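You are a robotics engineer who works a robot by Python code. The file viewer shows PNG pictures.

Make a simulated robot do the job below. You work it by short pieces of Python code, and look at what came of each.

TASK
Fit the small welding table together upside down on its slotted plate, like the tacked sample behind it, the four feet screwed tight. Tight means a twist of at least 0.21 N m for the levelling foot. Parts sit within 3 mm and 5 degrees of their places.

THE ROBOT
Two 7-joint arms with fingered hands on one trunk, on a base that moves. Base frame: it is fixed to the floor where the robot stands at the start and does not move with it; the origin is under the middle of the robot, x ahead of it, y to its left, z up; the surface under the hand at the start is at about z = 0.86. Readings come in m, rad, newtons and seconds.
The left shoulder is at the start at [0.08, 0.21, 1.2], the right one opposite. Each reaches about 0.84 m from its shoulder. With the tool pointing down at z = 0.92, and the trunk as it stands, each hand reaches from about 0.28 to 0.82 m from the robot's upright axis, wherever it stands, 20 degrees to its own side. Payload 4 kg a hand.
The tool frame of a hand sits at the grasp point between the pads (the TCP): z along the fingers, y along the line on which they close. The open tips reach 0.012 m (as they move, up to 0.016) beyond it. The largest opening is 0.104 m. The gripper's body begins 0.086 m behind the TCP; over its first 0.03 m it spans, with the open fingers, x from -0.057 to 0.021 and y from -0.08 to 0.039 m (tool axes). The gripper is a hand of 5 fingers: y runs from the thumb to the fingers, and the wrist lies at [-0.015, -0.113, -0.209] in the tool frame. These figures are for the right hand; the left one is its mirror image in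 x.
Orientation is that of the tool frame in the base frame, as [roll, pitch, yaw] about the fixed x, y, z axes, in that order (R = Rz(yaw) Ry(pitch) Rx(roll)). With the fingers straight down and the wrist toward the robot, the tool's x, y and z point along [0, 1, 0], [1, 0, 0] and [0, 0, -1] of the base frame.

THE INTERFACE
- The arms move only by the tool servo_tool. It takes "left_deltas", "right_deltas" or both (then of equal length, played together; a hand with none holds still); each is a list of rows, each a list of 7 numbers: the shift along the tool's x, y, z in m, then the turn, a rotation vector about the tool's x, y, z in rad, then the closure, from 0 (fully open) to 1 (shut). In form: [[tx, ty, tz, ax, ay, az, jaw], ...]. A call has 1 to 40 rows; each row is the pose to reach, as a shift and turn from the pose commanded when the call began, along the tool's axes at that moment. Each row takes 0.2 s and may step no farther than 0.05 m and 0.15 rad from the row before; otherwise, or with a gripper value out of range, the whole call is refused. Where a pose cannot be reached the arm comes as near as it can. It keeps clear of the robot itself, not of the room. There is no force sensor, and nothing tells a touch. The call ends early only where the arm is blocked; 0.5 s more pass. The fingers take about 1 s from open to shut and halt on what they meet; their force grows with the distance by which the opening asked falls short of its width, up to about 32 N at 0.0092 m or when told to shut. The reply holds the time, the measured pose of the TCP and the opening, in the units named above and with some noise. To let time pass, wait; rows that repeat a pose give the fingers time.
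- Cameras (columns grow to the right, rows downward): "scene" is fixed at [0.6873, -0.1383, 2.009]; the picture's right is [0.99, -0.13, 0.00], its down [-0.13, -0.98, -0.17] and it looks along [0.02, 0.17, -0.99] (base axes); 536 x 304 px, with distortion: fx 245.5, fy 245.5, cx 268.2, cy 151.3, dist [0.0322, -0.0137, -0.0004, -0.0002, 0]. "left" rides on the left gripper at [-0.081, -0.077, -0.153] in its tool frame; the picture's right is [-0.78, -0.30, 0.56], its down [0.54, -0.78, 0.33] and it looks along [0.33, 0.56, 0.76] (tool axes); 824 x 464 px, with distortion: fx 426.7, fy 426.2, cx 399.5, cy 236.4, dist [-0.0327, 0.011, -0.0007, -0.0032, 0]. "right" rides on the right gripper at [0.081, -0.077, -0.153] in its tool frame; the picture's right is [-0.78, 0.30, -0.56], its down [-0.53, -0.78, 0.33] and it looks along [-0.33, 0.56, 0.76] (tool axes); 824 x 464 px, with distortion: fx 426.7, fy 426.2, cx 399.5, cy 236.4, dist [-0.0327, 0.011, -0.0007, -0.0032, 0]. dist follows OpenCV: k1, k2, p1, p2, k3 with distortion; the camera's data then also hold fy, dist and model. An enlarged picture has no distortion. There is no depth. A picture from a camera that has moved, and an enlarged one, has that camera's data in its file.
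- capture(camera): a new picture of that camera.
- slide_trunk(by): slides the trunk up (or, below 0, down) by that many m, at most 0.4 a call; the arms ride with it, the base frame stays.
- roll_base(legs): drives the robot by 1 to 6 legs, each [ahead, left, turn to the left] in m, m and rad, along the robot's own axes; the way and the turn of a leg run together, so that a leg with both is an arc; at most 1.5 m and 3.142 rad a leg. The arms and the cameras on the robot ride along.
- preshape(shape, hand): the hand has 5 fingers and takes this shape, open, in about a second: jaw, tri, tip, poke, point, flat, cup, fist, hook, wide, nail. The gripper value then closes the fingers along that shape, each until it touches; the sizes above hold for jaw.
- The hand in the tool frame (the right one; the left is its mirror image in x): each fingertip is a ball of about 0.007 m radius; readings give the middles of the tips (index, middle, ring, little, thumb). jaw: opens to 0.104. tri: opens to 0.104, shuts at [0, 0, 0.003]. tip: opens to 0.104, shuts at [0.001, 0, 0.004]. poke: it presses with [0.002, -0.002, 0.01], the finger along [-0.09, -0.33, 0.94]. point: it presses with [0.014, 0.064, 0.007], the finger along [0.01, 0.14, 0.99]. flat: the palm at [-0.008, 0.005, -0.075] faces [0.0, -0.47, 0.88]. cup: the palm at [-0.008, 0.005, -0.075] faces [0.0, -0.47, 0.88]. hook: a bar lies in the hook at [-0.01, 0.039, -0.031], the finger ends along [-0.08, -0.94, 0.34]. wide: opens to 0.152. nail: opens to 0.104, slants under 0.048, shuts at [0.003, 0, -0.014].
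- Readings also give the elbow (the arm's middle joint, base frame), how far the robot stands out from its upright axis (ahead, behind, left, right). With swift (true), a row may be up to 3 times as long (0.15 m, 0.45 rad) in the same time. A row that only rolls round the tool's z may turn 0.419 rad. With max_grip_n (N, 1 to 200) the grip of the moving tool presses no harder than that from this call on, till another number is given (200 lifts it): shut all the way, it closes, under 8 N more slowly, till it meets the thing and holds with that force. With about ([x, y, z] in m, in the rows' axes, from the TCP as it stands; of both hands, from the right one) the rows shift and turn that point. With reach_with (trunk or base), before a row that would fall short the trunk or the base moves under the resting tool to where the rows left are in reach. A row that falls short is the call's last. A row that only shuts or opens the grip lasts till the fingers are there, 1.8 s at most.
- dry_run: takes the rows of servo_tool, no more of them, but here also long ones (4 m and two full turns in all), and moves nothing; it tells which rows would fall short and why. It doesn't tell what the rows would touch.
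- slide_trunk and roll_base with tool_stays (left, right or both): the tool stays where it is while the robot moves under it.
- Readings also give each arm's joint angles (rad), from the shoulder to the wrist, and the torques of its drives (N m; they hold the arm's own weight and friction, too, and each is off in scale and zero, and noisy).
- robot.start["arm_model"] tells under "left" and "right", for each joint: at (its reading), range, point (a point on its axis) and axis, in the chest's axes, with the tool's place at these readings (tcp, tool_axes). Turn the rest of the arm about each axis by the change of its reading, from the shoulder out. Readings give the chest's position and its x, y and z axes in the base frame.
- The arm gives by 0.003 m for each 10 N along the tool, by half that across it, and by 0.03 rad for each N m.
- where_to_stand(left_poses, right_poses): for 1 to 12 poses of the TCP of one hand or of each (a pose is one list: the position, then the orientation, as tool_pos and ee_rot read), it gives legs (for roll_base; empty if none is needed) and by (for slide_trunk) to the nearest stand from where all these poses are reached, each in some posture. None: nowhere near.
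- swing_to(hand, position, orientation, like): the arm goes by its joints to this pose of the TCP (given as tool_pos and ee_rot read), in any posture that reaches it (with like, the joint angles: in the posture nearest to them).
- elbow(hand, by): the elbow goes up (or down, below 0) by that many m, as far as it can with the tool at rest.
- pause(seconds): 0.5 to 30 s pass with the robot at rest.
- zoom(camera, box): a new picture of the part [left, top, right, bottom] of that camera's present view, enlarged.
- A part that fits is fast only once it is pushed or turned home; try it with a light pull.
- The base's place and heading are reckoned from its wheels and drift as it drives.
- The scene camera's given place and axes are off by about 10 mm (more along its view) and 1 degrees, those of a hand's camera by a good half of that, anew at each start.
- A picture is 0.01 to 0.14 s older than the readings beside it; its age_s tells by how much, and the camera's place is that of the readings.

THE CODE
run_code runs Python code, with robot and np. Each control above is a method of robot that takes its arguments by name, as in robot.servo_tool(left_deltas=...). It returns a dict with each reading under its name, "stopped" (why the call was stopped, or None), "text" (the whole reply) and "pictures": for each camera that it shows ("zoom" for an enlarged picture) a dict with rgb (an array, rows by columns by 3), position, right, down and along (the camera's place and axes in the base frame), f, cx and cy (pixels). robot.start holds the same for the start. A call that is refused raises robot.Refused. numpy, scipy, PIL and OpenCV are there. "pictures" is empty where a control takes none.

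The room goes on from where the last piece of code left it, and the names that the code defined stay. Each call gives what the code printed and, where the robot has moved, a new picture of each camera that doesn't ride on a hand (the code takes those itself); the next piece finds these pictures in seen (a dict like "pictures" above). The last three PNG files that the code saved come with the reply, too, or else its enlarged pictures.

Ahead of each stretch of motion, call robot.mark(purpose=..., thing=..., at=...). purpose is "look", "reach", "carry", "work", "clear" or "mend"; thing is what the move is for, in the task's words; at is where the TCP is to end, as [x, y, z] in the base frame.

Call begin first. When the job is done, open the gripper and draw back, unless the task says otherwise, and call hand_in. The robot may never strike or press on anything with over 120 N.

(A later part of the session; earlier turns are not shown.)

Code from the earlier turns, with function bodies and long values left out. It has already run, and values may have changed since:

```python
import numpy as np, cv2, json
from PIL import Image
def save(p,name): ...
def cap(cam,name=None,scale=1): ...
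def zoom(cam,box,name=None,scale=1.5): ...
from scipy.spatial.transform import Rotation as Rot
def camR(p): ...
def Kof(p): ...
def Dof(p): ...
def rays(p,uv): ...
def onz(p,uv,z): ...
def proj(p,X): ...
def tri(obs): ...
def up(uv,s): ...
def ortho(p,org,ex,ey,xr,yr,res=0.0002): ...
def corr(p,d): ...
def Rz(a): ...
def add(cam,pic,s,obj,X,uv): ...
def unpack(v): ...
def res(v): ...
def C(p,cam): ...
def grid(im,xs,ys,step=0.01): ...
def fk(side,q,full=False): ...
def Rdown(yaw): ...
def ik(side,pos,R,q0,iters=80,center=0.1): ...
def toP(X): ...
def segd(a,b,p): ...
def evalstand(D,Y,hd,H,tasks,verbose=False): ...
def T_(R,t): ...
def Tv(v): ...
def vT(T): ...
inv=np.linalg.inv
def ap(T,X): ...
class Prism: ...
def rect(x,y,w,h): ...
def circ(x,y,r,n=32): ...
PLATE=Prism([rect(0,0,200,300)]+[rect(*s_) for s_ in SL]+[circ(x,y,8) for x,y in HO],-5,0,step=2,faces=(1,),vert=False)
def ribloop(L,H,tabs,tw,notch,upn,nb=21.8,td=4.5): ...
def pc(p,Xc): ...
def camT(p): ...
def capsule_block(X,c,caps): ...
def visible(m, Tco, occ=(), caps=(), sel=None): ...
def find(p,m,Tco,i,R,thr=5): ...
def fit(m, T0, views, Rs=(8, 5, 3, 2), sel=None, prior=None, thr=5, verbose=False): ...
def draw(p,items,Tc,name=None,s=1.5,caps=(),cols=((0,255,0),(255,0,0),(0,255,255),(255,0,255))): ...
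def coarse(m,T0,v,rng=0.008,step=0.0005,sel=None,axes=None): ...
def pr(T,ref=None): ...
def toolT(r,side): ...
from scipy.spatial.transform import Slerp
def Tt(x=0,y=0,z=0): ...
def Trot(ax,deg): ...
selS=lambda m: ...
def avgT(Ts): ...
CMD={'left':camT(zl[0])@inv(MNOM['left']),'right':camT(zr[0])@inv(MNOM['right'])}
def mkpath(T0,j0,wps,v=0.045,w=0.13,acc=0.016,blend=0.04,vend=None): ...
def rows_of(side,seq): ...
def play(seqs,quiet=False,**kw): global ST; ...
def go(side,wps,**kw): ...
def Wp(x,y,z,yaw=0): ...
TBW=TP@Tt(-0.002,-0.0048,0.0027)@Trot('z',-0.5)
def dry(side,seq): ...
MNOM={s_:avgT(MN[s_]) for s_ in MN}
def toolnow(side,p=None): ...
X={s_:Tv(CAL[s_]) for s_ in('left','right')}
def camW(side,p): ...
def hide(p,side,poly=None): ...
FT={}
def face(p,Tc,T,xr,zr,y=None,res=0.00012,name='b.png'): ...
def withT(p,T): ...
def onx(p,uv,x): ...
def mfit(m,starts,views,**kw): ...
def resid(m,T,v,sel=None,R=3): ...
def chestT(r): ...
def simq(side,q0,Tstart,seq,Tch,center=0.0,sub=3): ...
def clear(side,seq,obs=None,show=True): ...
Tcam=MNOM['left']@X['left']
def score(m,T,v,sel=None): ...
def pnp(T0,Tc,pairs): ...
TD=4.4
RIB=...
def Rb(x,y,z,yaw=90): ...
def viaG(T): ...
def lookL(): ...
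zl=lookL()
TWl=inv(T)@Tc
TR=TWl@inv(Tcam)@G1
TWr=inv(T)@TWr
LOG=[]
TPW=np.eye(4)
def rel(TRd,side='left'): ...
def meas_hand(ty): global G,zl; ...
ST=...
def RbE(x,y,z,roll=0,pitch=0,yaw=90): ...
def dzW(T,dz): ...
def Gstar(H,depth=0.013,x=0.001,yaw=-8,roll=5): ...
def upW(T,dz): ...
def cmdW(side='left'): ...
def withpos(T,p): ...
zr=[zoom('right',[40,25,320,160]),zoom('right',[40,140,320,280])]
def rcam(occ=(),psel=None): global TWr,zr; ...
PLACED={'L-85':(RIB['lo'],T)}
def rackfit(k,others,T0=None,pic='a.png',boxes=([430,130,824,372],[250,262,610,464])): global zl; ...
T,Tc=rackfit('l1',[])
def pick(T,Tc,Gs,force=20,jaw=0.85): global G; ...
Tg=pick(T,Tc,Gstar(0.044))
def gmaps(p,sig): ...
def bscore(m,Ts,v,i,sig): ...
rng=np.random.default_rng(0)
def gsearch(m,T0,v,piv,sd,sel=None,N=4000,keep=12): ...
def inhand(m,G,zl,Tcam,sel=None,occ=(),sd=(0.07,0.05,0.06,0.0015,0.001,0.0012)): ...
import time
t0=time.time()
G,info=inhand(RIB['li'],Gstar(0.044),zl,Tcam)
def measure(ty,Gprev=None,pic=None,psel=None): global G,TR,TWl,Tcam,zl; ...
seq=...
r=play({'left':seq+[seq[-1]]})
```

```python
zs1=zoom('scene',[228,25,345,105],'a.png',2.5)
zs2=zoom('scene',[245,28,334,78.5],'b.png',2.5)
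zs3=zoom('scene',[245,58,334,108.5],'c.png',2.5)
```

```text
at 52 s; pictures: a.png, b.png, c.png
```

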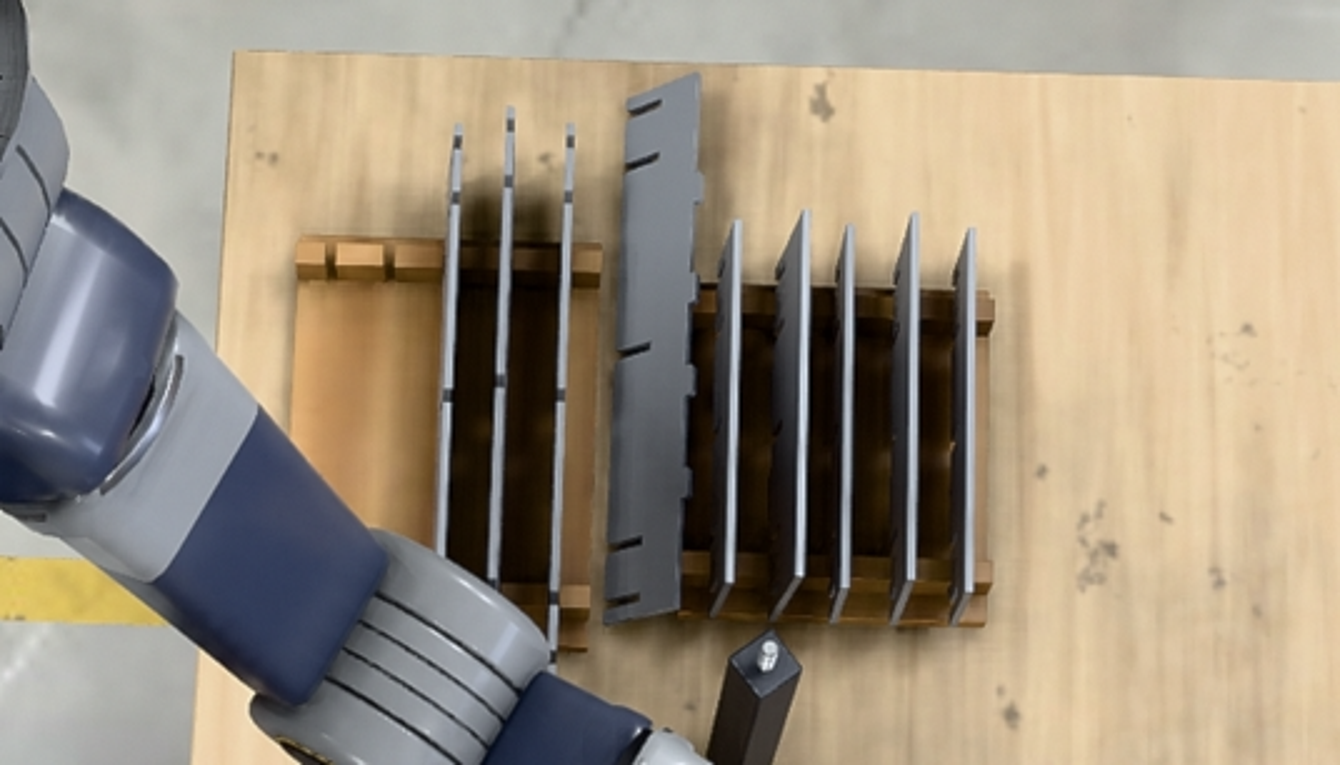

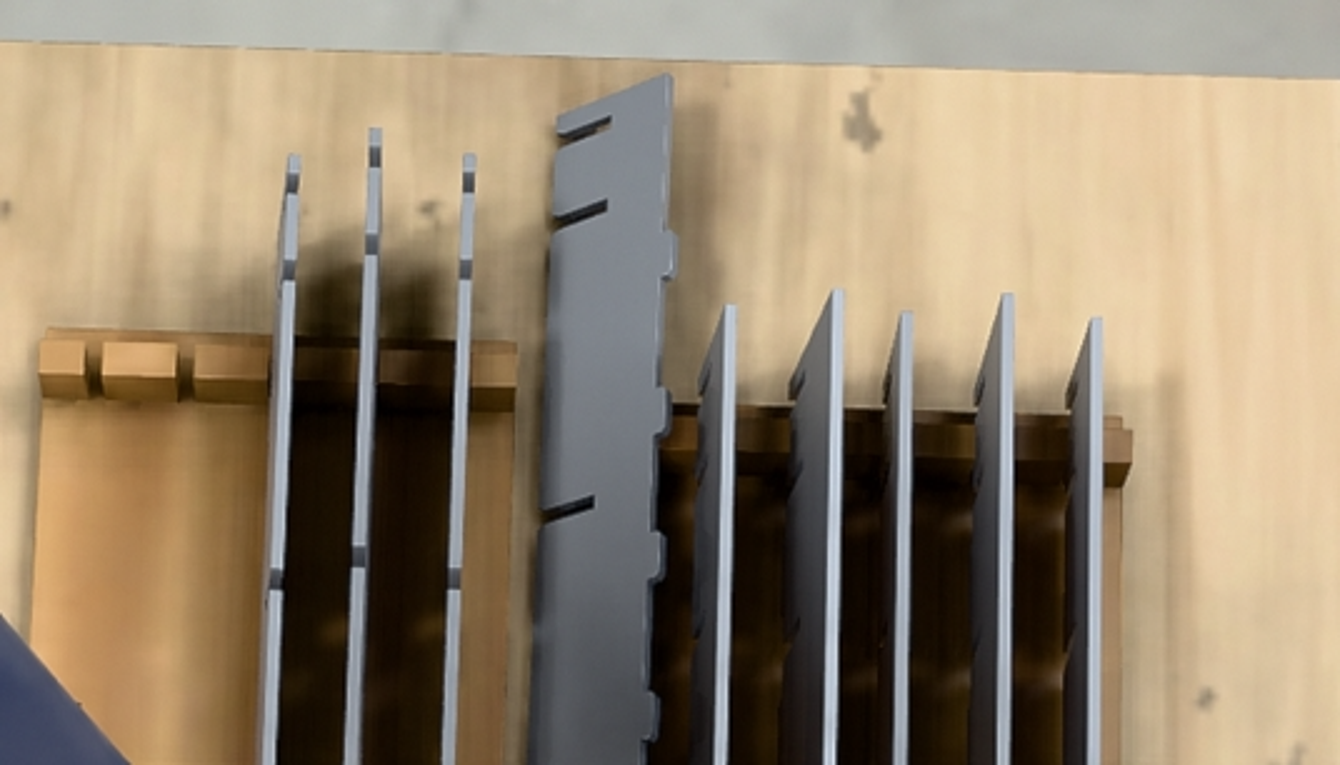

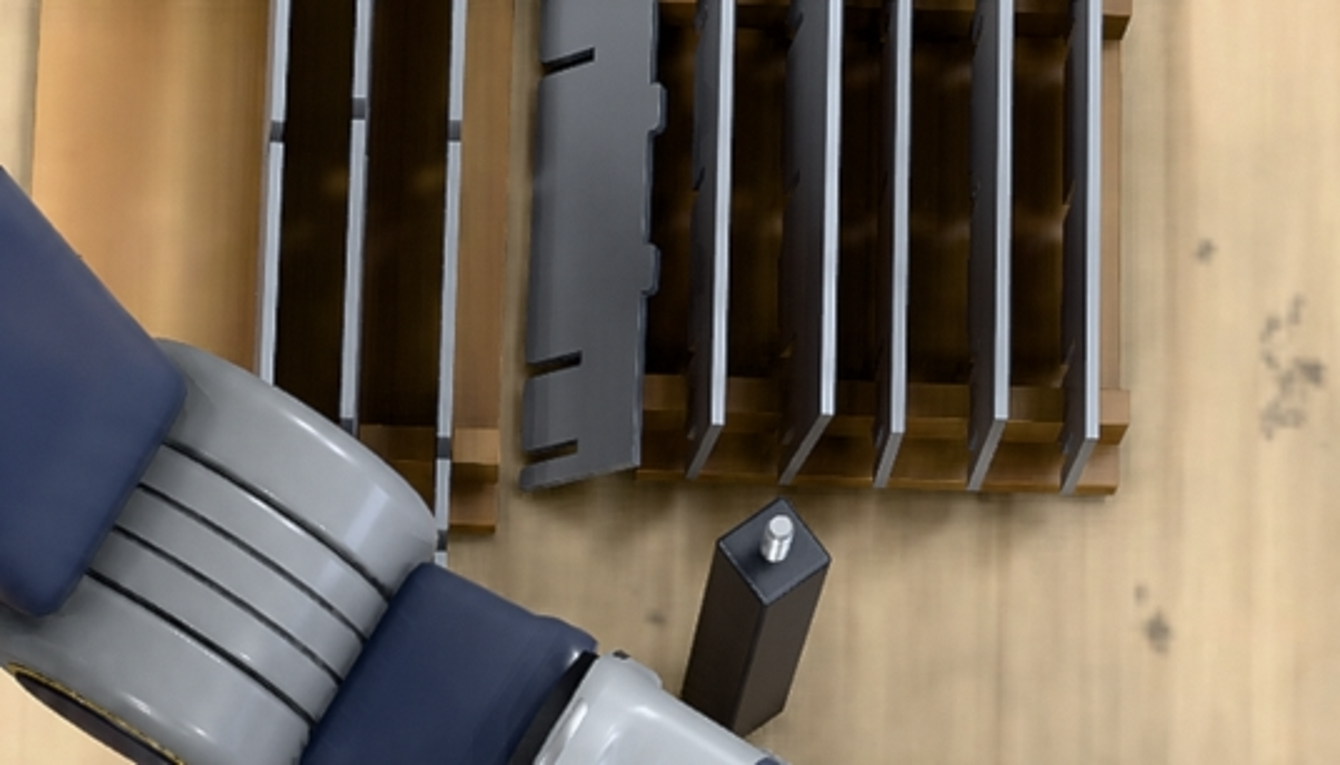

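```python
def Gstar(H,depth=0.013,x=-0.0155,yaw=-9,roll=5,y=-0.001): return Tt(0,y,0.003)@Trot('z',yaw)@Trot('x',180+roll)@Tt(x,0,-(H-depth))
FT['l5']=Rb(-0.229,0.410,0.0100)
Gs=Gstar(0.044,roll=-3,y=-0.0025)
Tg=FT['l5']@inv(Gs); print(pr(Tg))
robot.mark(purpose='reach',thing='inner long rib',at=[float(a) for a in (TBW@Tg)[:3,3]])
c0=cmdW()
seq=go('left',[(TBW@withpos(c0,[0.04,0.03,0.13]),0.86),(TBW@withpos(Tg,[-0.07,0.27,0.19]),0.85),(TBW@upW(Tg,0.10),0.86),(TBW@upW(Tg,0.048),0.86)],blend=0.06,vend=0.012)
clear('left',seq)
r=play({'left':seq}); print(r['left_fingertips'])
T5,Tc=rackfit('l5',['l4'],boxes=([430,100,824,340],[250,262,610,464]))
T4,_=rackfit('l4',['l3'],pic=None,boxes=([430,130,824,372],[250,262,610,464]))
L6=cap('left','b.png',1.5)
```

```text
mm [-226.38  425.11   43.87] deg [-177.04    0.47   81.01]
rows 18 min clear 0.108 at 4 min margin 0.26 end q [ 0.77  0.    0.36  1.78  0.57 -1.61 -1.23] elbow [-0.444  0.194  0.224]
t 57.0 left rows 18 err mm [ 1.48 -1.   -1.1 ] deg [ 0.34 -0.1   0.06] open 0.0087 elbowW [-0.446  0.197  0.225] q [0.756, 0.0, 0.387, 1.791, 0.572, -1.618, -1.23] chest 1.3898
[[-0.0057, -0.0001, -0.0007], [0.0111, 0.0056, 0.0006], [0.0268, 0.0143, 0.0007], [0.0423, 0.0169, -0.0116], [0.0009, 0.009, -0.006]]
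l5 mm [-228.32  410.41    8.32] deg [ 0.12 -0.34 89.86] 615 608 0.26
l4 mm [-258.32  410.46    8.58] deg [ 0.09 -0.26 89.83] 665 640 0.21
at 57 s; pictures: scene, a.png, b.png
```

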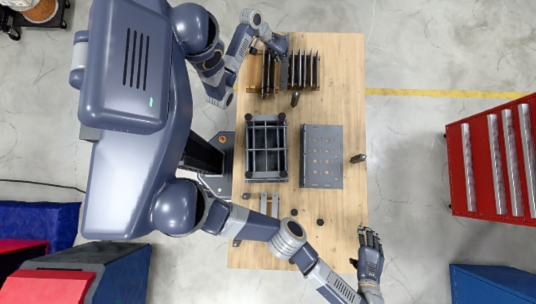

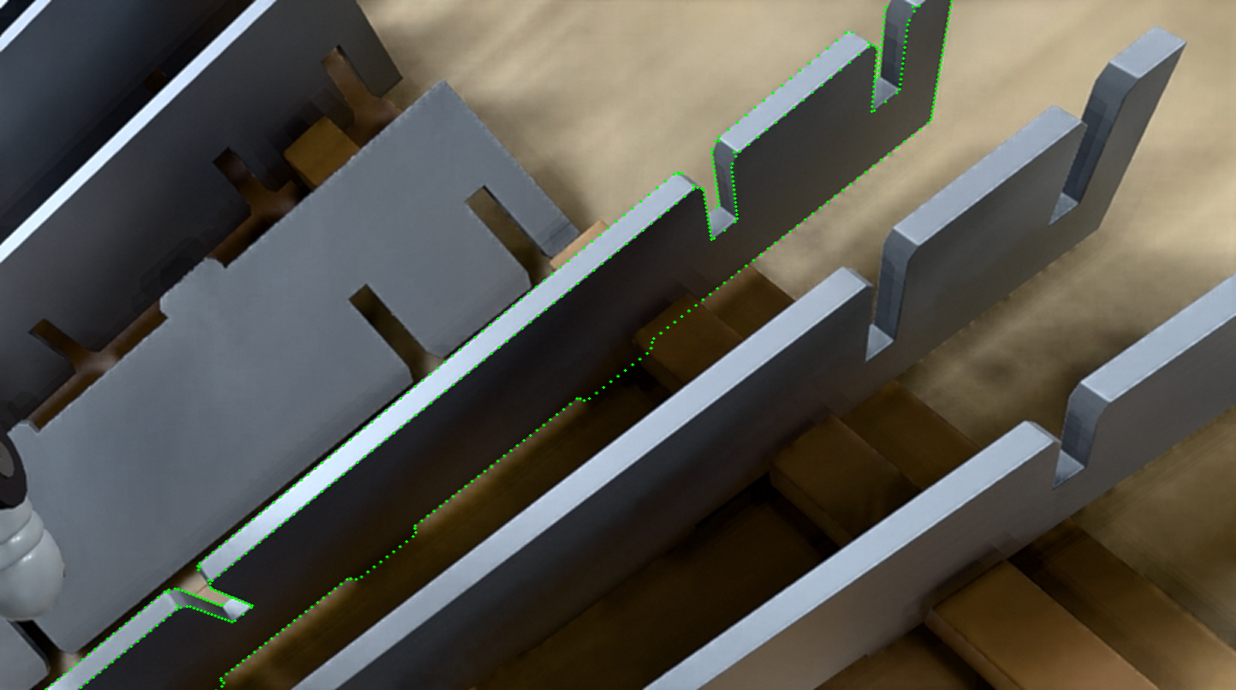

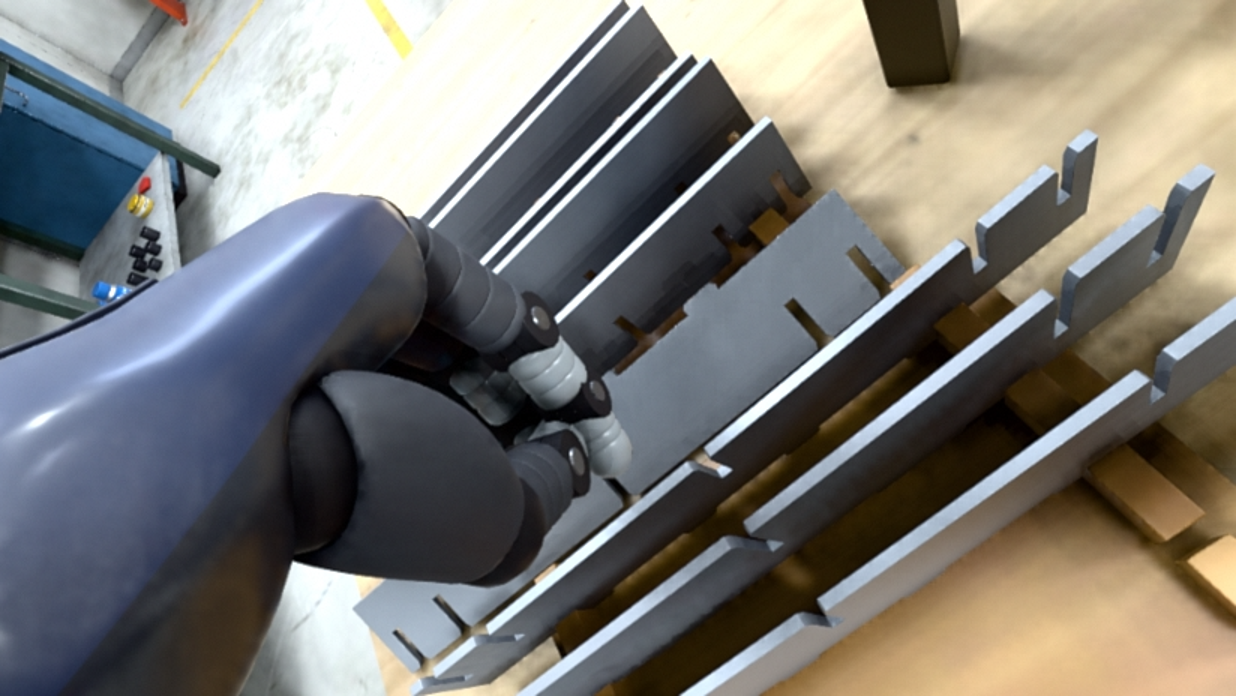

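```python
robot.mark(purpose='mend',thing='inner long rib',at=[float(a) for a in CMD['left'][:3,3]])
r=play({'left':[(CMD['left'],0.55)]},max_grip_n=200); print(r['left_fingertips'])
```

```text
t 58.2 left rows 1 err mm [ 1.11 -0.85 -0.7 ] deg [ 0.34 -0.1   0.06] open 0.0448 elbowW [-0.446  0.197  0.225] q [0.754, -0.002, 0.387, 1.791, 0.572, -1.616, -1.23] chest 1.3898
[[-0.0061, 0.0302, 0.004], [0.0109, 0.03, 0.0039], [0.0269, 0.0316, -0.0004], [0.042, 0.0322, -0.0122], [-0.0001, -0.0316, 0.0026]]
at 58 s; pictures: scene
```

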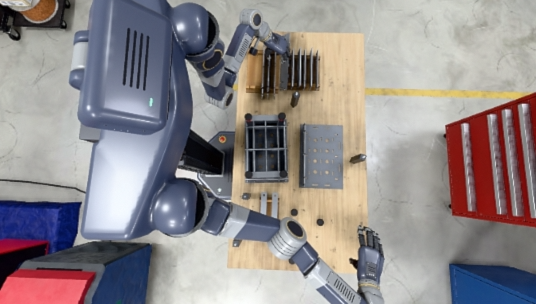

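```python
def meas_hand(ty,wide=False,pic=None):
    global G,zl
    zl=lookL(); Gp=G; G,info=fit(RIB[ty],G,[dict(pics=zl,T=Tcam)],Rs=(10,6,4,3,2,2))
    if wide or info['inl']<0.88*info['n'] or info['sg']>0.36 or info['n']<350:
        G2,i2=inhand(RIB[ty],Gp,zl,Tcam)
        if i2['inl']>info['inl']: G,info=G2,i2
    print('in hand',pr(G),info['n'],info['inl'],info['sg'])
    if pic:
        ims=[draw(p,[(RIB[ty],G)],Tcam,None,1.0) for p in zl]; Image.fromarray(np.vstack([np.hstack([ims[1],ims[0]]),np.hstack([ims[2],ims[2]*0])])).save(pic)
    return info
robot.mark(purpose='reach',thing='inner long rib',at=[float(a) for a in (TBW@Tg)[:3,3]])
Tg=CMD['left']@inv(Tc@inv(Tcam))@T5@inv(Gs); G=Gs.copy()
seq=[(upW(Tg,0.044),0.7),(upW(Tg,0.037),0.86),(upW(Tg,0.030),0.86)]+mkpath(upW(Tg,0.030),0.86,[(Tg,0.86)],acc=0.010,vend=0.006)
r=play({'left':seq}); print(r['left_fingertips']); L6=cap('left','b.png',1.5)
r=play({'left':[(Tg,1)]},max_grip_n=24); print(r['left_fingertips']); meas_hand('li')
robot.mark(purpose='carry',thing='inner long rib',at=[float(a) for a in (TBW@Rb(0.055,0,0)@inv(G))[:3,3]])
r=play({'left':[(upW(Tg,0.003),1),(upW(Tg,0.007),1),(upW(Tg,0.008),1)]}); print(r['left_fingertips']); meas_hand('li',pic='a.png')
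```

```text
t 60.2 left rows 7 err mm [ 1.95 -0.61  0.09] deg [-0.12 -0.08  0.08] open 0.0162 elbowW [-0.454  0.187  0.226] q [0.74, -0.04, 0.377, 1.658, 0.593, -1.457, -1.302] chest 1.3896
[[-0.0058, 0.0144, 0.0039], [0.0107, 0.0143, 0.0044], [0.0267, 0.0153, 0.0009], [0.0421, 0.0171, -0.0117], [0.0002, -0.0187, 0.0032]]
t 61.3 left rows 1 err mm [ 0.35 -1.88 -0.44] deg [-0.12 -0.08  0.08] open 0.0 elbowW [-0.454  0.187  0.226] q [0.74, -0.044, 0.377, 1.658, 0.593, -1.456, -1.302] chest 1.3893
[[-0.0055, 0.0078, 0.0046], [0.0108, 0.0052, 0.0031], [0.0277, 0.0034, -0.0002], [0.0421, 0.0039, -0.0128], [-0.0002, -0.0091, 0.0031]]
in hand mm [-14.4    0.31  34.29] deg [-177.14    0.12   -8.98] 622 595 0.27
t 62.2 left rows 3 err mm [-0.27 -0.86  0.81] deg [-0.01 -0.01  0.25] open 0.0 elbowW [-0.454  0.187  0.226] q [0.738, -0.042, 0.377, 1.677, 0.592, -1.471, -1.292] chest 1.3892
[[-0.0079, 0.0055, 0.0049], [0.01, 0.0055, 0.0028], [0.0271, 0.0025, 0.0002], [0.0423, 0.0034, -0.0131], [-0.0026, -0.0068, 0.0021]]
in hand mm [-15.34   0.35  34.72] deg [-176.36    3.1    -9.06] 659 629 0.24
at 62 s; pictures: scene, b.png, a.png
```

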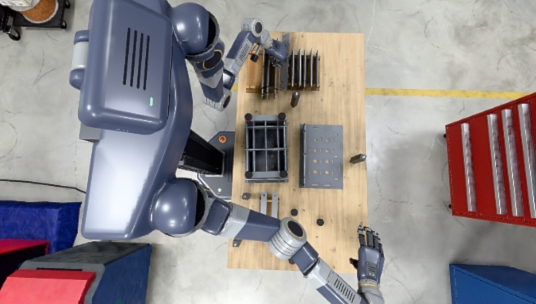

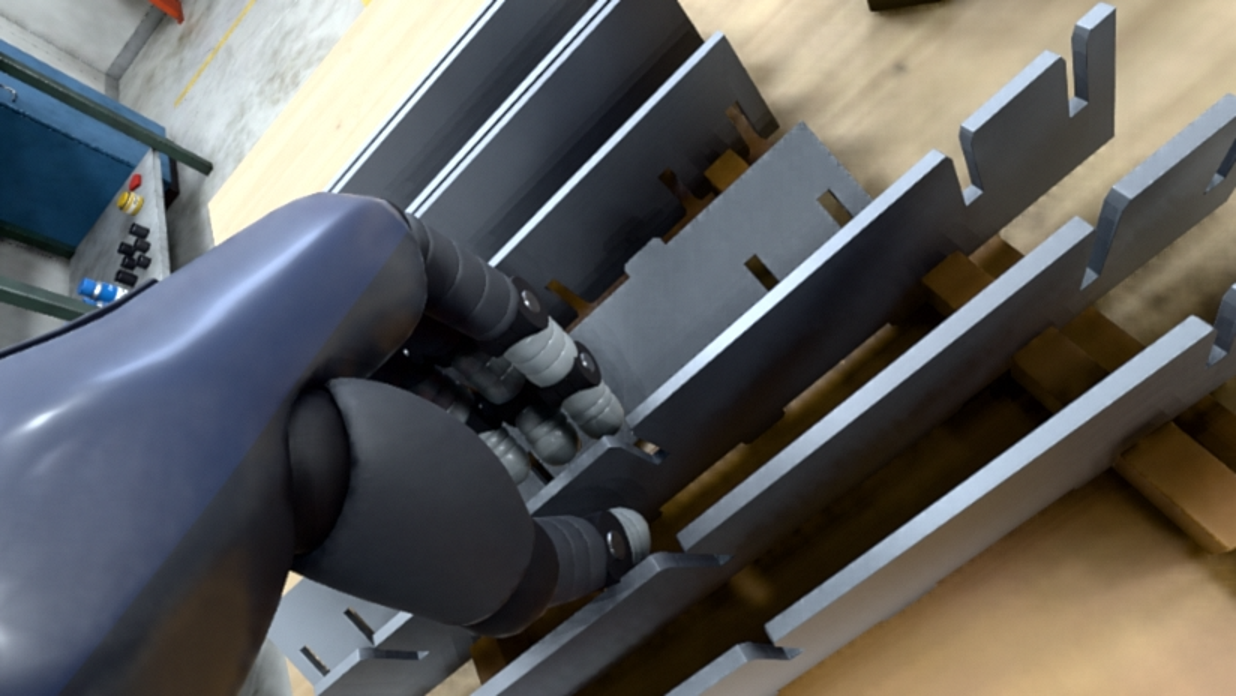

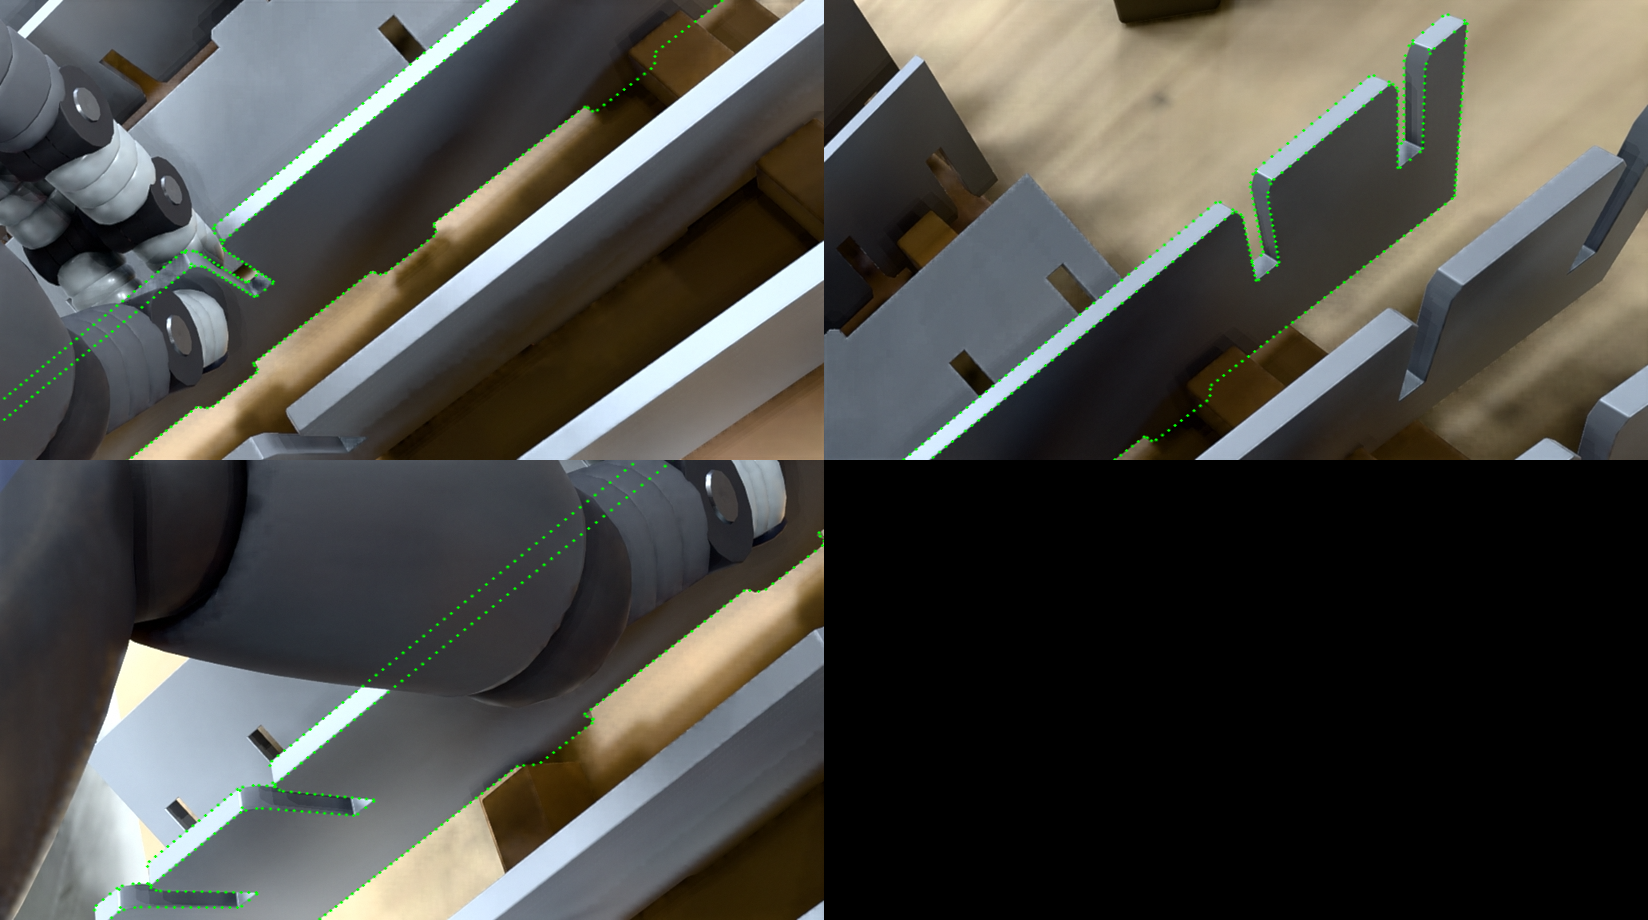

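```python
for i in range(3):
    r=robot.pause(seconds=0.7); ST=r; print(r['time'],r['left_fingertips']); meas_hand('li')
Tw=camW('left',zl[0])@inv(Tcam)@G; print(pr(Tw)); print(ap(Tw,np.array([[-0.088,0,-0.0044],[-0.145,0,0]])))
Image.fromarray(zl[1]['rgb']).save('a.png')
```

```text
62.9 [[-0.0079, 0.0055, 0.0049], [0.01, 0.0055, 0.0028], [0.0271, 0.0025, 0.0002], [0.0423, 0.0034, -0.0131], [-0.0026, -0.0068, 0.0021]]
in hand mm [-15.53   0.25  34.71] deg [-176.22    2.91   -9.07] 666 641 0.25
63.6 [[-0.0079, 0.0055, 0.0049], [0.0111, 0.0051, 0.0026], [0.0271, 0.0025, 0.0002], [0.0423, 0.0034, -0.0131], [-0.0026, -0.0068, 0.0021]]
in hand mm [-15.35   0.18  34.71] deg [-176.16    3.03   -9.2 ] 667 640 0.25
64.3 [[-0.0043, 0.0056, 0.0041], [0.0111, 0.0051, 0.0026], [0.0271, 0.0025, 0.0002], [0.0423, 0.0034, -0.0131], [-0.001, -0.0075, 0.0023]]
in hand mm [-14.15   0.24  34.56] deg [-176.1     3.02   -9.34] 650 628 0.25
mm [-227.86  410.07   16.3 ] deg [ 6.73 -3.14 89.91]
[[-0.2285  0.3224  0.0071]
 [-0.2281  0.2653  0.0084]]
at 64 s; pictures: scene, a.png
```

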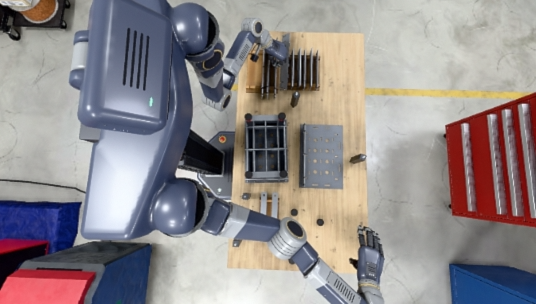

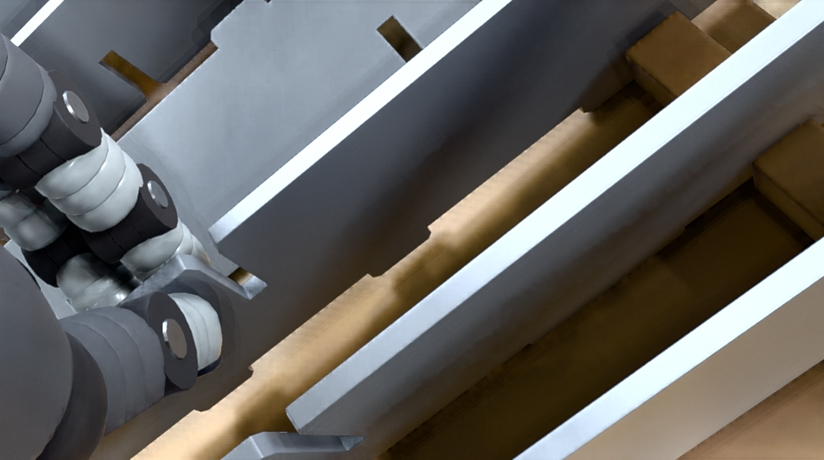

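```python
Tcur=camW('left',zl[0])@inv(Tcam); TR=Tcur@G
T1=rel(RbE(-0.226,0.41,0.034,4,-1.5,90)); T2=rel(RbE(-0.222,0.42,0.085,0,0,90))
r=play({'left':go('left',[(T1,1),(T2,1)],acc=0.008,blend=0.01)}); print(r['left_fingertips']); meas_hand('li')
r=robot.pause(seconds=0.7); ST=r; print(r['time'],r['left_fingertips']); meas_hand('li')
Image.fromarray(zl[1]['rgb']).save('a.png')
```

```text
t 65.8 left rows 6 err mm [-0.35 -1.55 -0.93] deg [0.25 0.09 0.  ] open 0.0 elbowW [-0.433  0.204  0.223] q [0.805, 0.052, 0.45, 1.787, 0.702, -1.707, -1.267] chest 1.3893
[[-0.006, 0.0071, 0.0046], [0.0104, 0.0035, 0.003], [0.027, 0.0005, 0.0002], [0.0423, 0.0034, -0.0131], [-0.001, -0.0075, 0.0029]]
in hand mm [-12.99   0.26  35.08] deg [-175.54    5.16  -11.92] 637 604 0.23
66.5 [[-0.006, 0.0071, 0.0046], [0.0104, 0.0035, 0.003], [0.027, 0.0005, 0.0002], [0.0423, 0.0034, -0.0131], [-0.001, -0.0075, 0.0029]]
in hand mm [-12.89   0.39  35.16] deg [-175.55    5.3   -12.17] 640 608 0.23
at 67 s; pictures: scene, a.png
```

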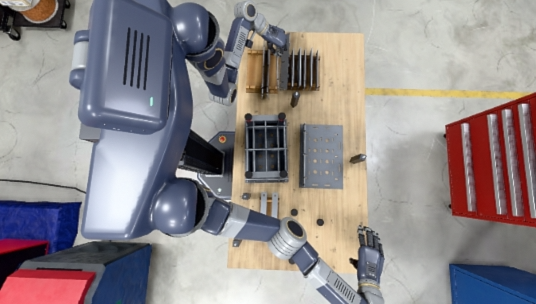

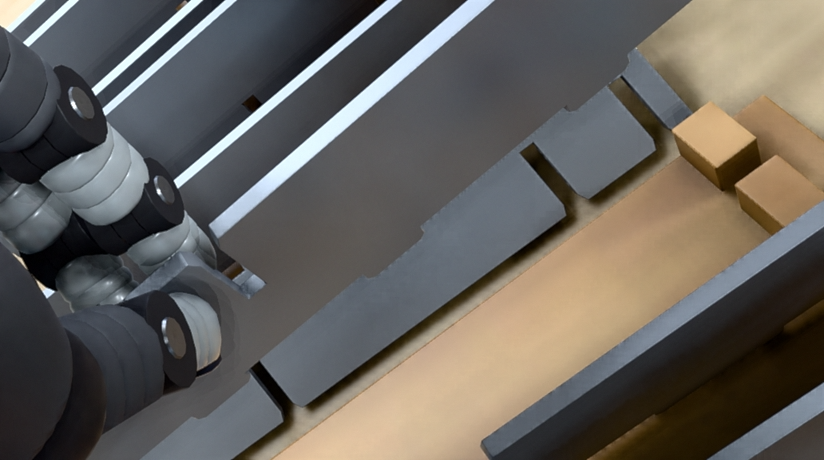

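```python
seq=go('left',[viaG(Rb(-0.19,0.44,0.10)),viaG(Rb(0.03,0.44,0.10)),viaG(Rb(0.055,0.15,0.06)),viaG(Rb(0.055,0.0,0.045)),viaG(Rb(0.055,0,0.017))],acc=0.008,v=0.04,vend=0.006,blend=0.08)
clear('left',seq)
r=play({'left':seq+[seq[-1]]}); print(r['left_fingertips'])
measure('li',pic='a.png')
```

```text
rows 24 min clear 0.083 at 23 min margin 0.25 end q [-0.34  0.39 -0.04  1.15 -0.05 -0.79  0.21] elbow [-0.349  0.183  0.237]
t 72.5 left rows 25 err mm [-1.76 -1.3   0.12] deg [ 0.11  0.11 -0.09] open 0.0 elbowW [-0.35   0.193  0.238] q [-0.3, 0.374, -0.112, 1.175, -0.049, -0.805, 0.241] chest 1.3901
[[-0.006, 0.0071, 0.0046], [0.0117, 0.0053, 0.0025], [0.027, 0.0005, 0.0002], [0.0423, 0.0034, -0.0131], [-0.0007, -0.0074, 0.0024]]
in hand mm [-11.71  -0.01  35.64] deg [-175.6     6.48  -11.14] 644 617 0.24
plate mm [0.83 0.99 2.18] deg [ 0.3   0.13 -0.1 ] 330 329 0.25 [0.21 0.27 0.14 0.01 0.01 0.02]
RIB mm [53.45  1.31 13.82] deg [-0.19 -1.11 89.15]
at 73 s; pictures: scene, a.png
```

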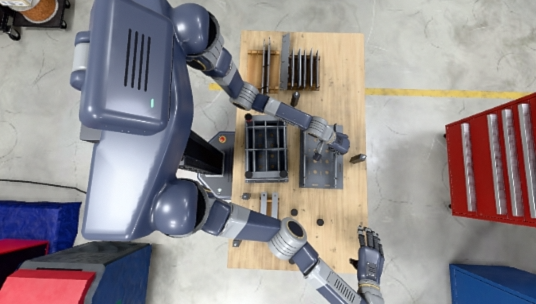

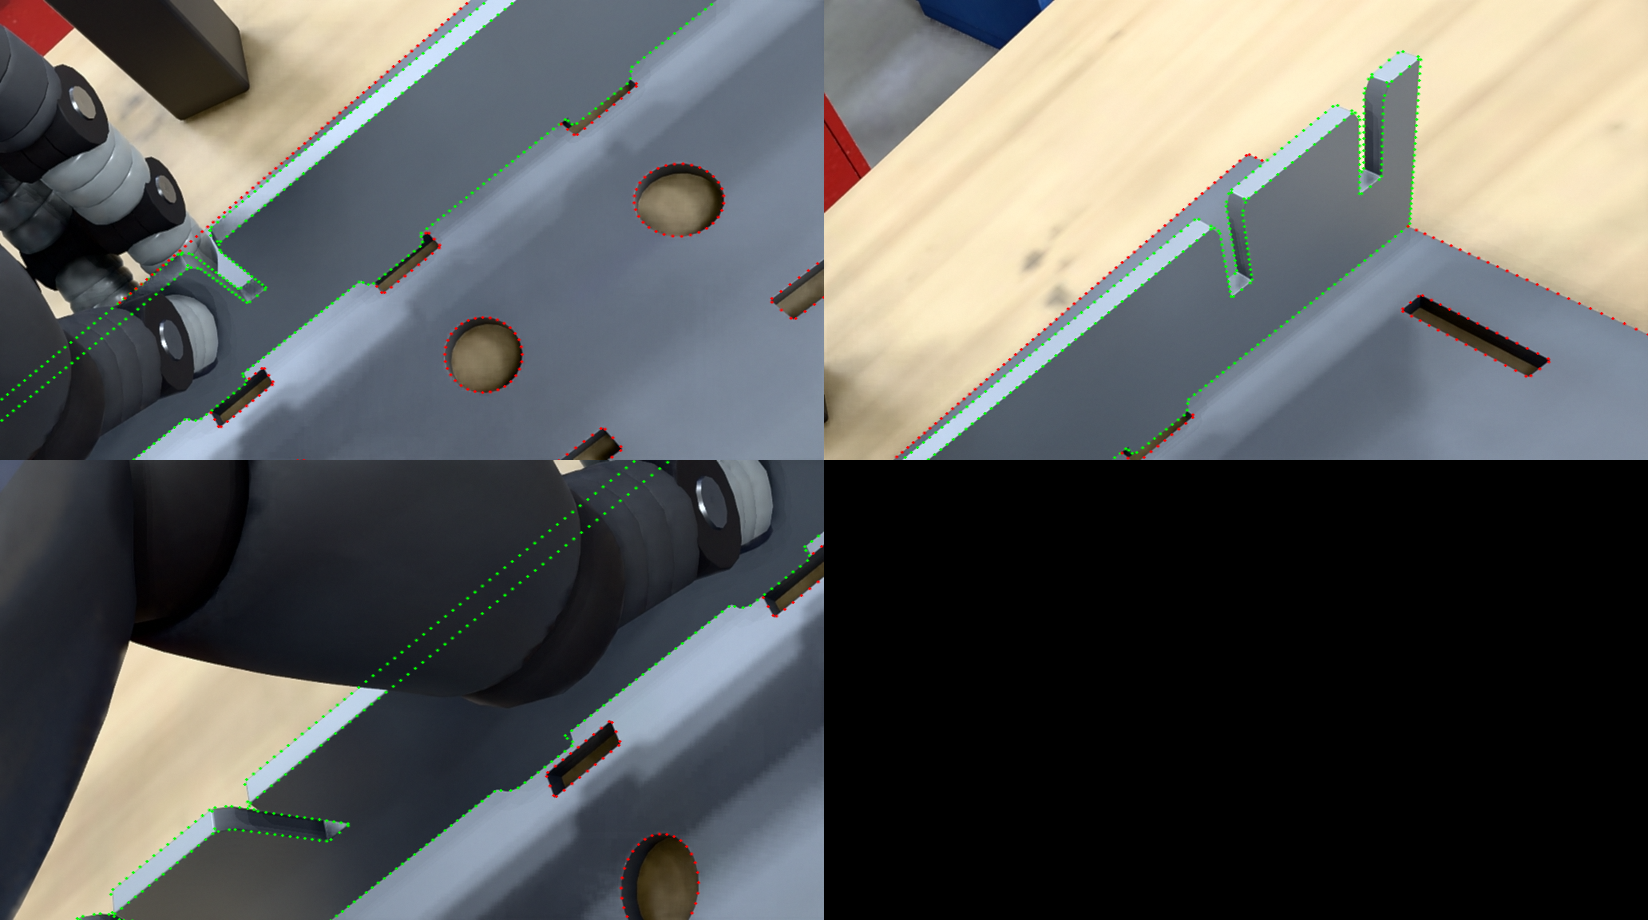

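```python
def tabs(ty):
    xs={'li':(-88,-25,25,88),'lo':(-70,-34,34,70),'ci':(-77,77),'co':(-40,40)}[ty]
    print('tabs',[tuple(np.round(ap(TR,np.array([x,0,-TD])*1e-3)*1e3,2).tolist()) for x in xs])
def step(Td,n=2,ty=None,pic='a.png',**kw):
    T1=rel(Td); d=vT(inv(CMD['left'])@T1); T0=CMD['left']
    s=[(T0@Tv(d*(3*f*f-2*f**3)),1) for f in np.arange(1,n+1)/n]
    r=play({'left':s},quiet=True,**kw); print('t',r['time'],'err',pr(toolT(r,'left'),CMD['left']),r['left_fingertips'])
    if ty: measure(ty,pic=pic); tabs(ty)
step(RbE(0.055,0,0.0068,0,-0.7,90),3,'li')
```

```text
t 73.4 err mm [ 0.1  -0.56 -0.47] deg [0.05 0.04 0.42] [[-0.006, 0.0071, 0.0046], [0.0117, 0.0053, 0.0025], [0.027, 0.0005, 0.0002], [0.0423, 0.0034, -0.0131], [-0.0007, -0.0074, 0.0024]]
in hand mm [-11.68   0.02  35.69] deg [-175.63    6.47  -11.09] 654 634 0.22
plate mm [ 0.01 -0.6   1.67] deg [ 0.26  0.26 -0.04] 321 320 0.24 [0.16 0.24 0.13 0.01 0.01 0.02]
RIB mm [55.    0.75  7.72] deg [-0.17 -0.75 89.62]
tabs [(54.43, -87.19, 2.17), (54.85, -24.19, 3.0), (55.18, 25.8, 3.65), (55.59, 88.79, 4.47)]
at 73 s; pictures: scene, a.png
```

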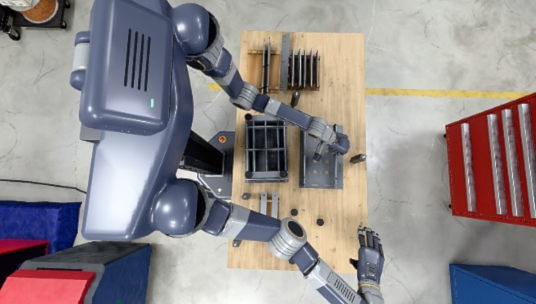

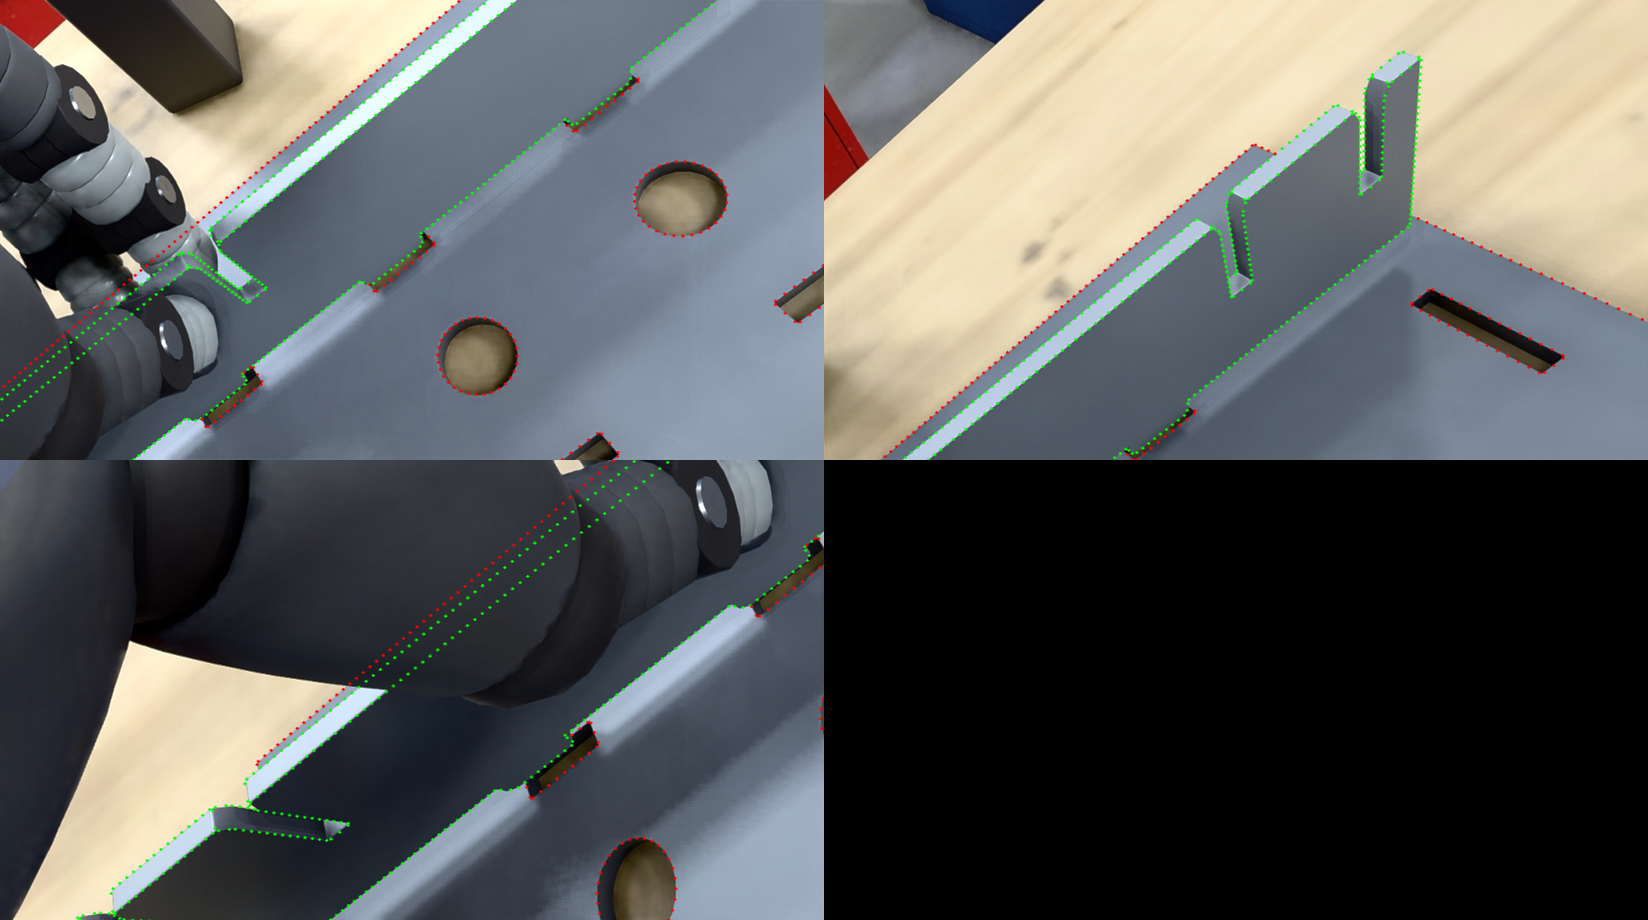

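```python
def insert(x,y,yaw,ty,zs=(0.0058,0.0035,0.001,-0.0015),ps=(-0.6,-0.5,-0.2,0),pic='a.png'):
    s=[(rel(RbE(x,y,z,0,p,yaw)),1) for z,p in zip(zs,ps)]
    r=play({'left':s},quiet=True); print('t',r['time'],'err',pr(toolT(r,'left'),CMD['left']),r['left_fingertips']); measure(ty,pic=pic); tabs(ty)
robot.mark(purpose='work',thing='inner long rib',at=[float(a) for a in rel(Rb(0.055,0,0))[:3,3]])
insert(0.055,0,90,'li')
```

```text
t 74.6 err mm [ 0.86 -1.2  -2.44] deg [-0.16  0.2   0.19] [[-0.0047, 0.0072, 0.0046], [0.0103, 0.0052, 0.0044], [0.0281, 0.0021, 0.0005], [0.0423, 0.0034, -0.0131], [0.0005, -0.0069, 0.0034]]
in hand mm [-11.13  -0.35  35.59] deg [-175.33    6.58  -11.28] 551 528 0.29
plate mm [0.28 0.5  2.94] deg [ 0.46  0.25 -0.04] 322 321 0.19 [0.1  0.18 0.09 0.01 0.01 0.02]
RIB mm [55.21  0.39  0.09] deg [ 0.1  -0.   90.25]
tabs [(55.58, -87.6, -4.31), (55.31, -24.61, -4.31), (55.09, 25.39, -4.31), (54.82, 88.39, -4.3)]
at 75 s; pictures: scene, a.png
```

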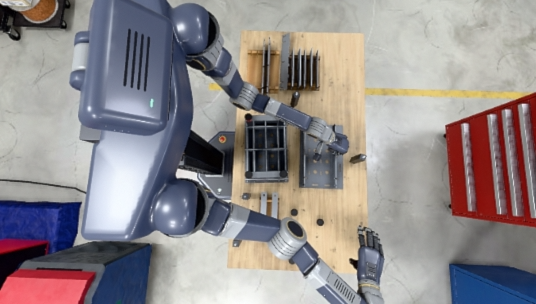

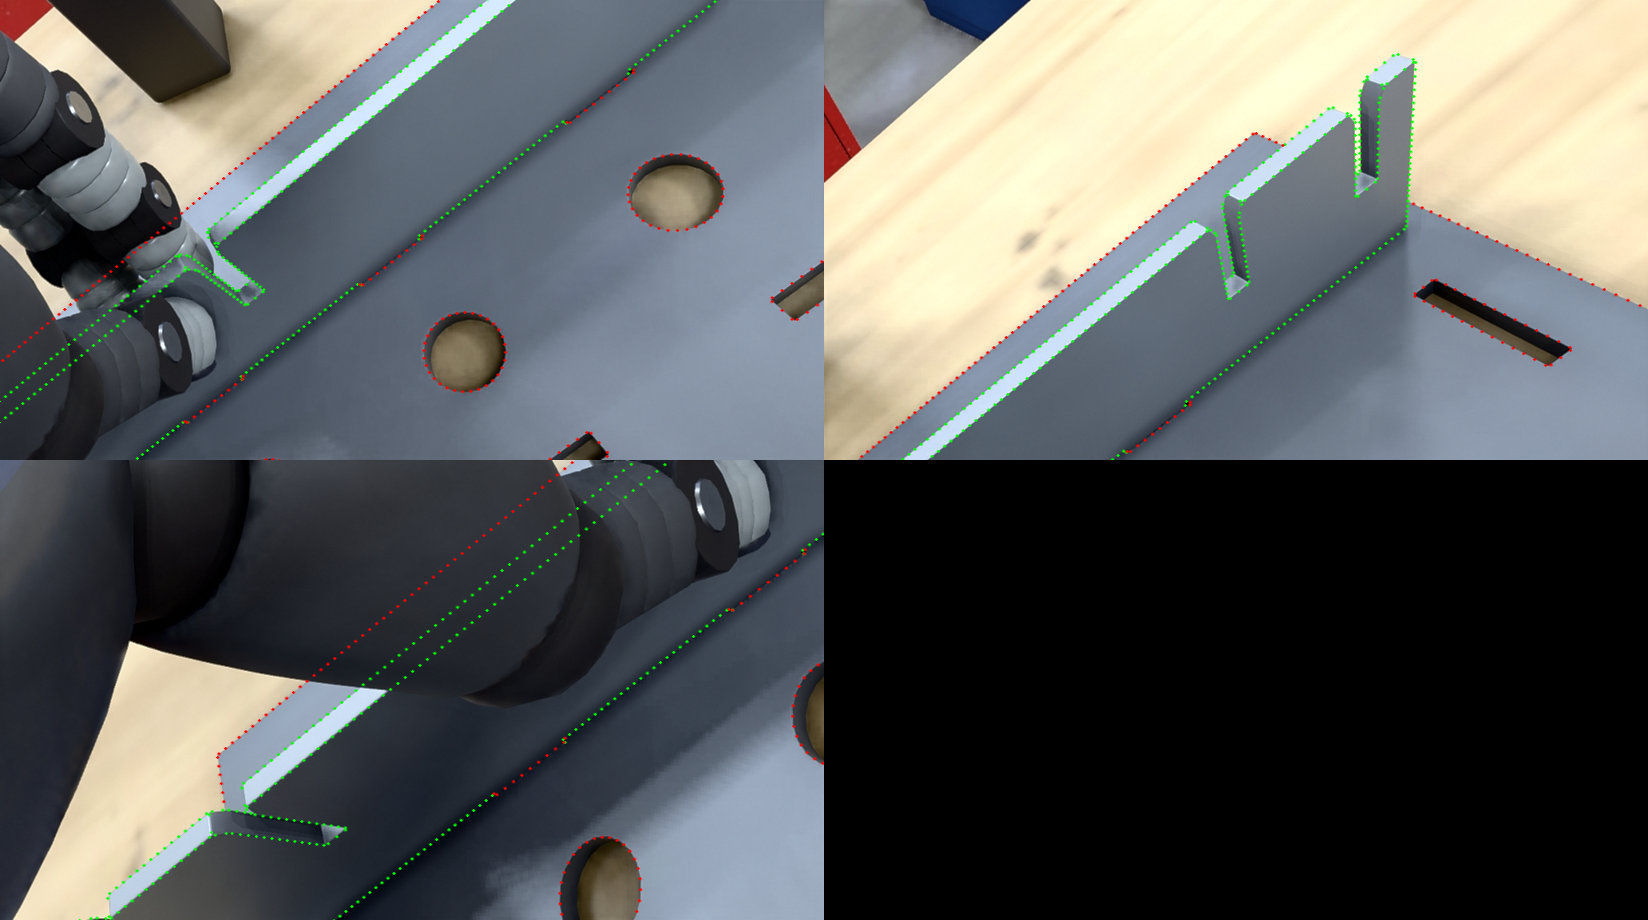

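```python
def release_and_reach(name,thing,Tg,vias,jaw=0.86,hover=0.045,rise=0.03):
    T0=CMD['left']
    robot.mark(purpose='clear',thing=name,at=[float(a) for a in upW(T0,rise)[:3,3]])
    r=play({'left':[(T0,0.93),(T0,0.85),(upW(T0,0.006),0.85),(upW(T0,0.018),0.85),(upW(T0,rise),0.85)]},quiet=True); print(r['left_fingertips'])
    robot.mark(purpose='reach',thing=thing,at=[float(a) for a in (TBW@Tg)[:3,3]])
    c0=cmdW(); n=len(vias); sl_=Slerp([0,1],Rot.from_matrix([c0[:3,:3],Tg[:3,:3]]))
    pts_=[c0[:3,3]]+[np.array(p) for p in vias]; d=np.cumsum([np.linalg.norm(b-a) for a,b in zip(pts_[:-1],pts_[1:])]+[np.linalg.norm(Tg[:3,3]+[0,0,0.1]-pts_[-1])]); d/=d[-1]
    wps=[(TBW@T_(sl_([f]).as_matrix()[0],p),jaw) for p,f in zip(vias,d)]+[(TBW@upW(Tg,0.10),jaw),(TBW@upW(Tg,hover),jaw)]
    seq=go('left',wps,blend=0.06,vend=0.012); clear('left',seq)
    r=play({'left':seq}); print(r['left_fingertips'])
def checkplaced(key,ty,T0,pic=None):
    rcam(list(PLACED.values())+[(RIB[ty],T0)])
    T,info=fit(RIB[ty],T0,[dict(pics=zr,T=TWr,occ=[v_ for k_,v_ in PLACED.items() if k_!=key])],Rs=(6,4,3,2,2),sel=lambda m:m.P[:,2]>0.003); print(key,pr(T),info['n'],info['inl'],info['sg']); PLACED[key]=(RIB[ty],T)
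    if pic: draw(zr[0],[(RIB[ty],T),(PLATE,TPW)],TWr,pic)
Gs=Gstar(0.056,roll=2,y=-0.0022,x=-0.0145,yaw=-10); FT['l4']=Rb(-0.259,0.41,0.0092)
Tg=FT['l4']@inv(Gs); TRlast=TR.copy()
release_and_reach('inner long rib','outer long rib',Tg,[[0.04,0.08,0.14],[-0.08,0.28,0.19]],jaw=0.87)
checkplaced('L+55','li',TRlast,'b.png')
T4,Tc=rackfit('l4',['l3'],boxes=([430,100,824,340],[250,262,610,464]))
```

```text
[[-0.0065, 0.0147, 0.0043], [0.0114, 0.0151, 0.0042], [0.0279, 0.0147, 0.0003], [0.042, 0.0168, -0.0129], [0.0004, -0.0136, 0.0029]]
rows 17 min clear 0.091 at 0 min margin 0.20 end q [ 0.65 -0.07  0.63  1.83  0.72 -1.65 -1.35] elbow [-0.458  0.182  0.224]
t 81.6 left rows 17 err mm [-0.38 -1.86  0.81] deg [ 0.22 -0.12  0.13] open 0.0132 elbowW [-0.458  0.183  0.225] q [0.66, -0.063, 0.628, 1.829, 0.716, -1.665, -1.361] chest 1.3897
[[-0.0055, 0.0141, 0.0043], [0.0102, 0.0136, 0.0047], [0.0274, 0.0139, 0.0008], [0.042, 0.0168, -0.0129], [-0.0001, -0.0133, 0.0029]]
plate by right mm [-0.06 -0.71 -0.06] deg [0.05 0.02 0.  ] 1571 1540 0.18
L+55 mm [55.71  3.73 -2.68] deg [ 0.02 -0.36 90.34] 680 655 0.16
l4 mm [-260.59  411.04    9.68] deg [-2.72 -0.34 89.82] 689 682 0.29
at 82 s; pictures: scene, b.png, a.png
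```

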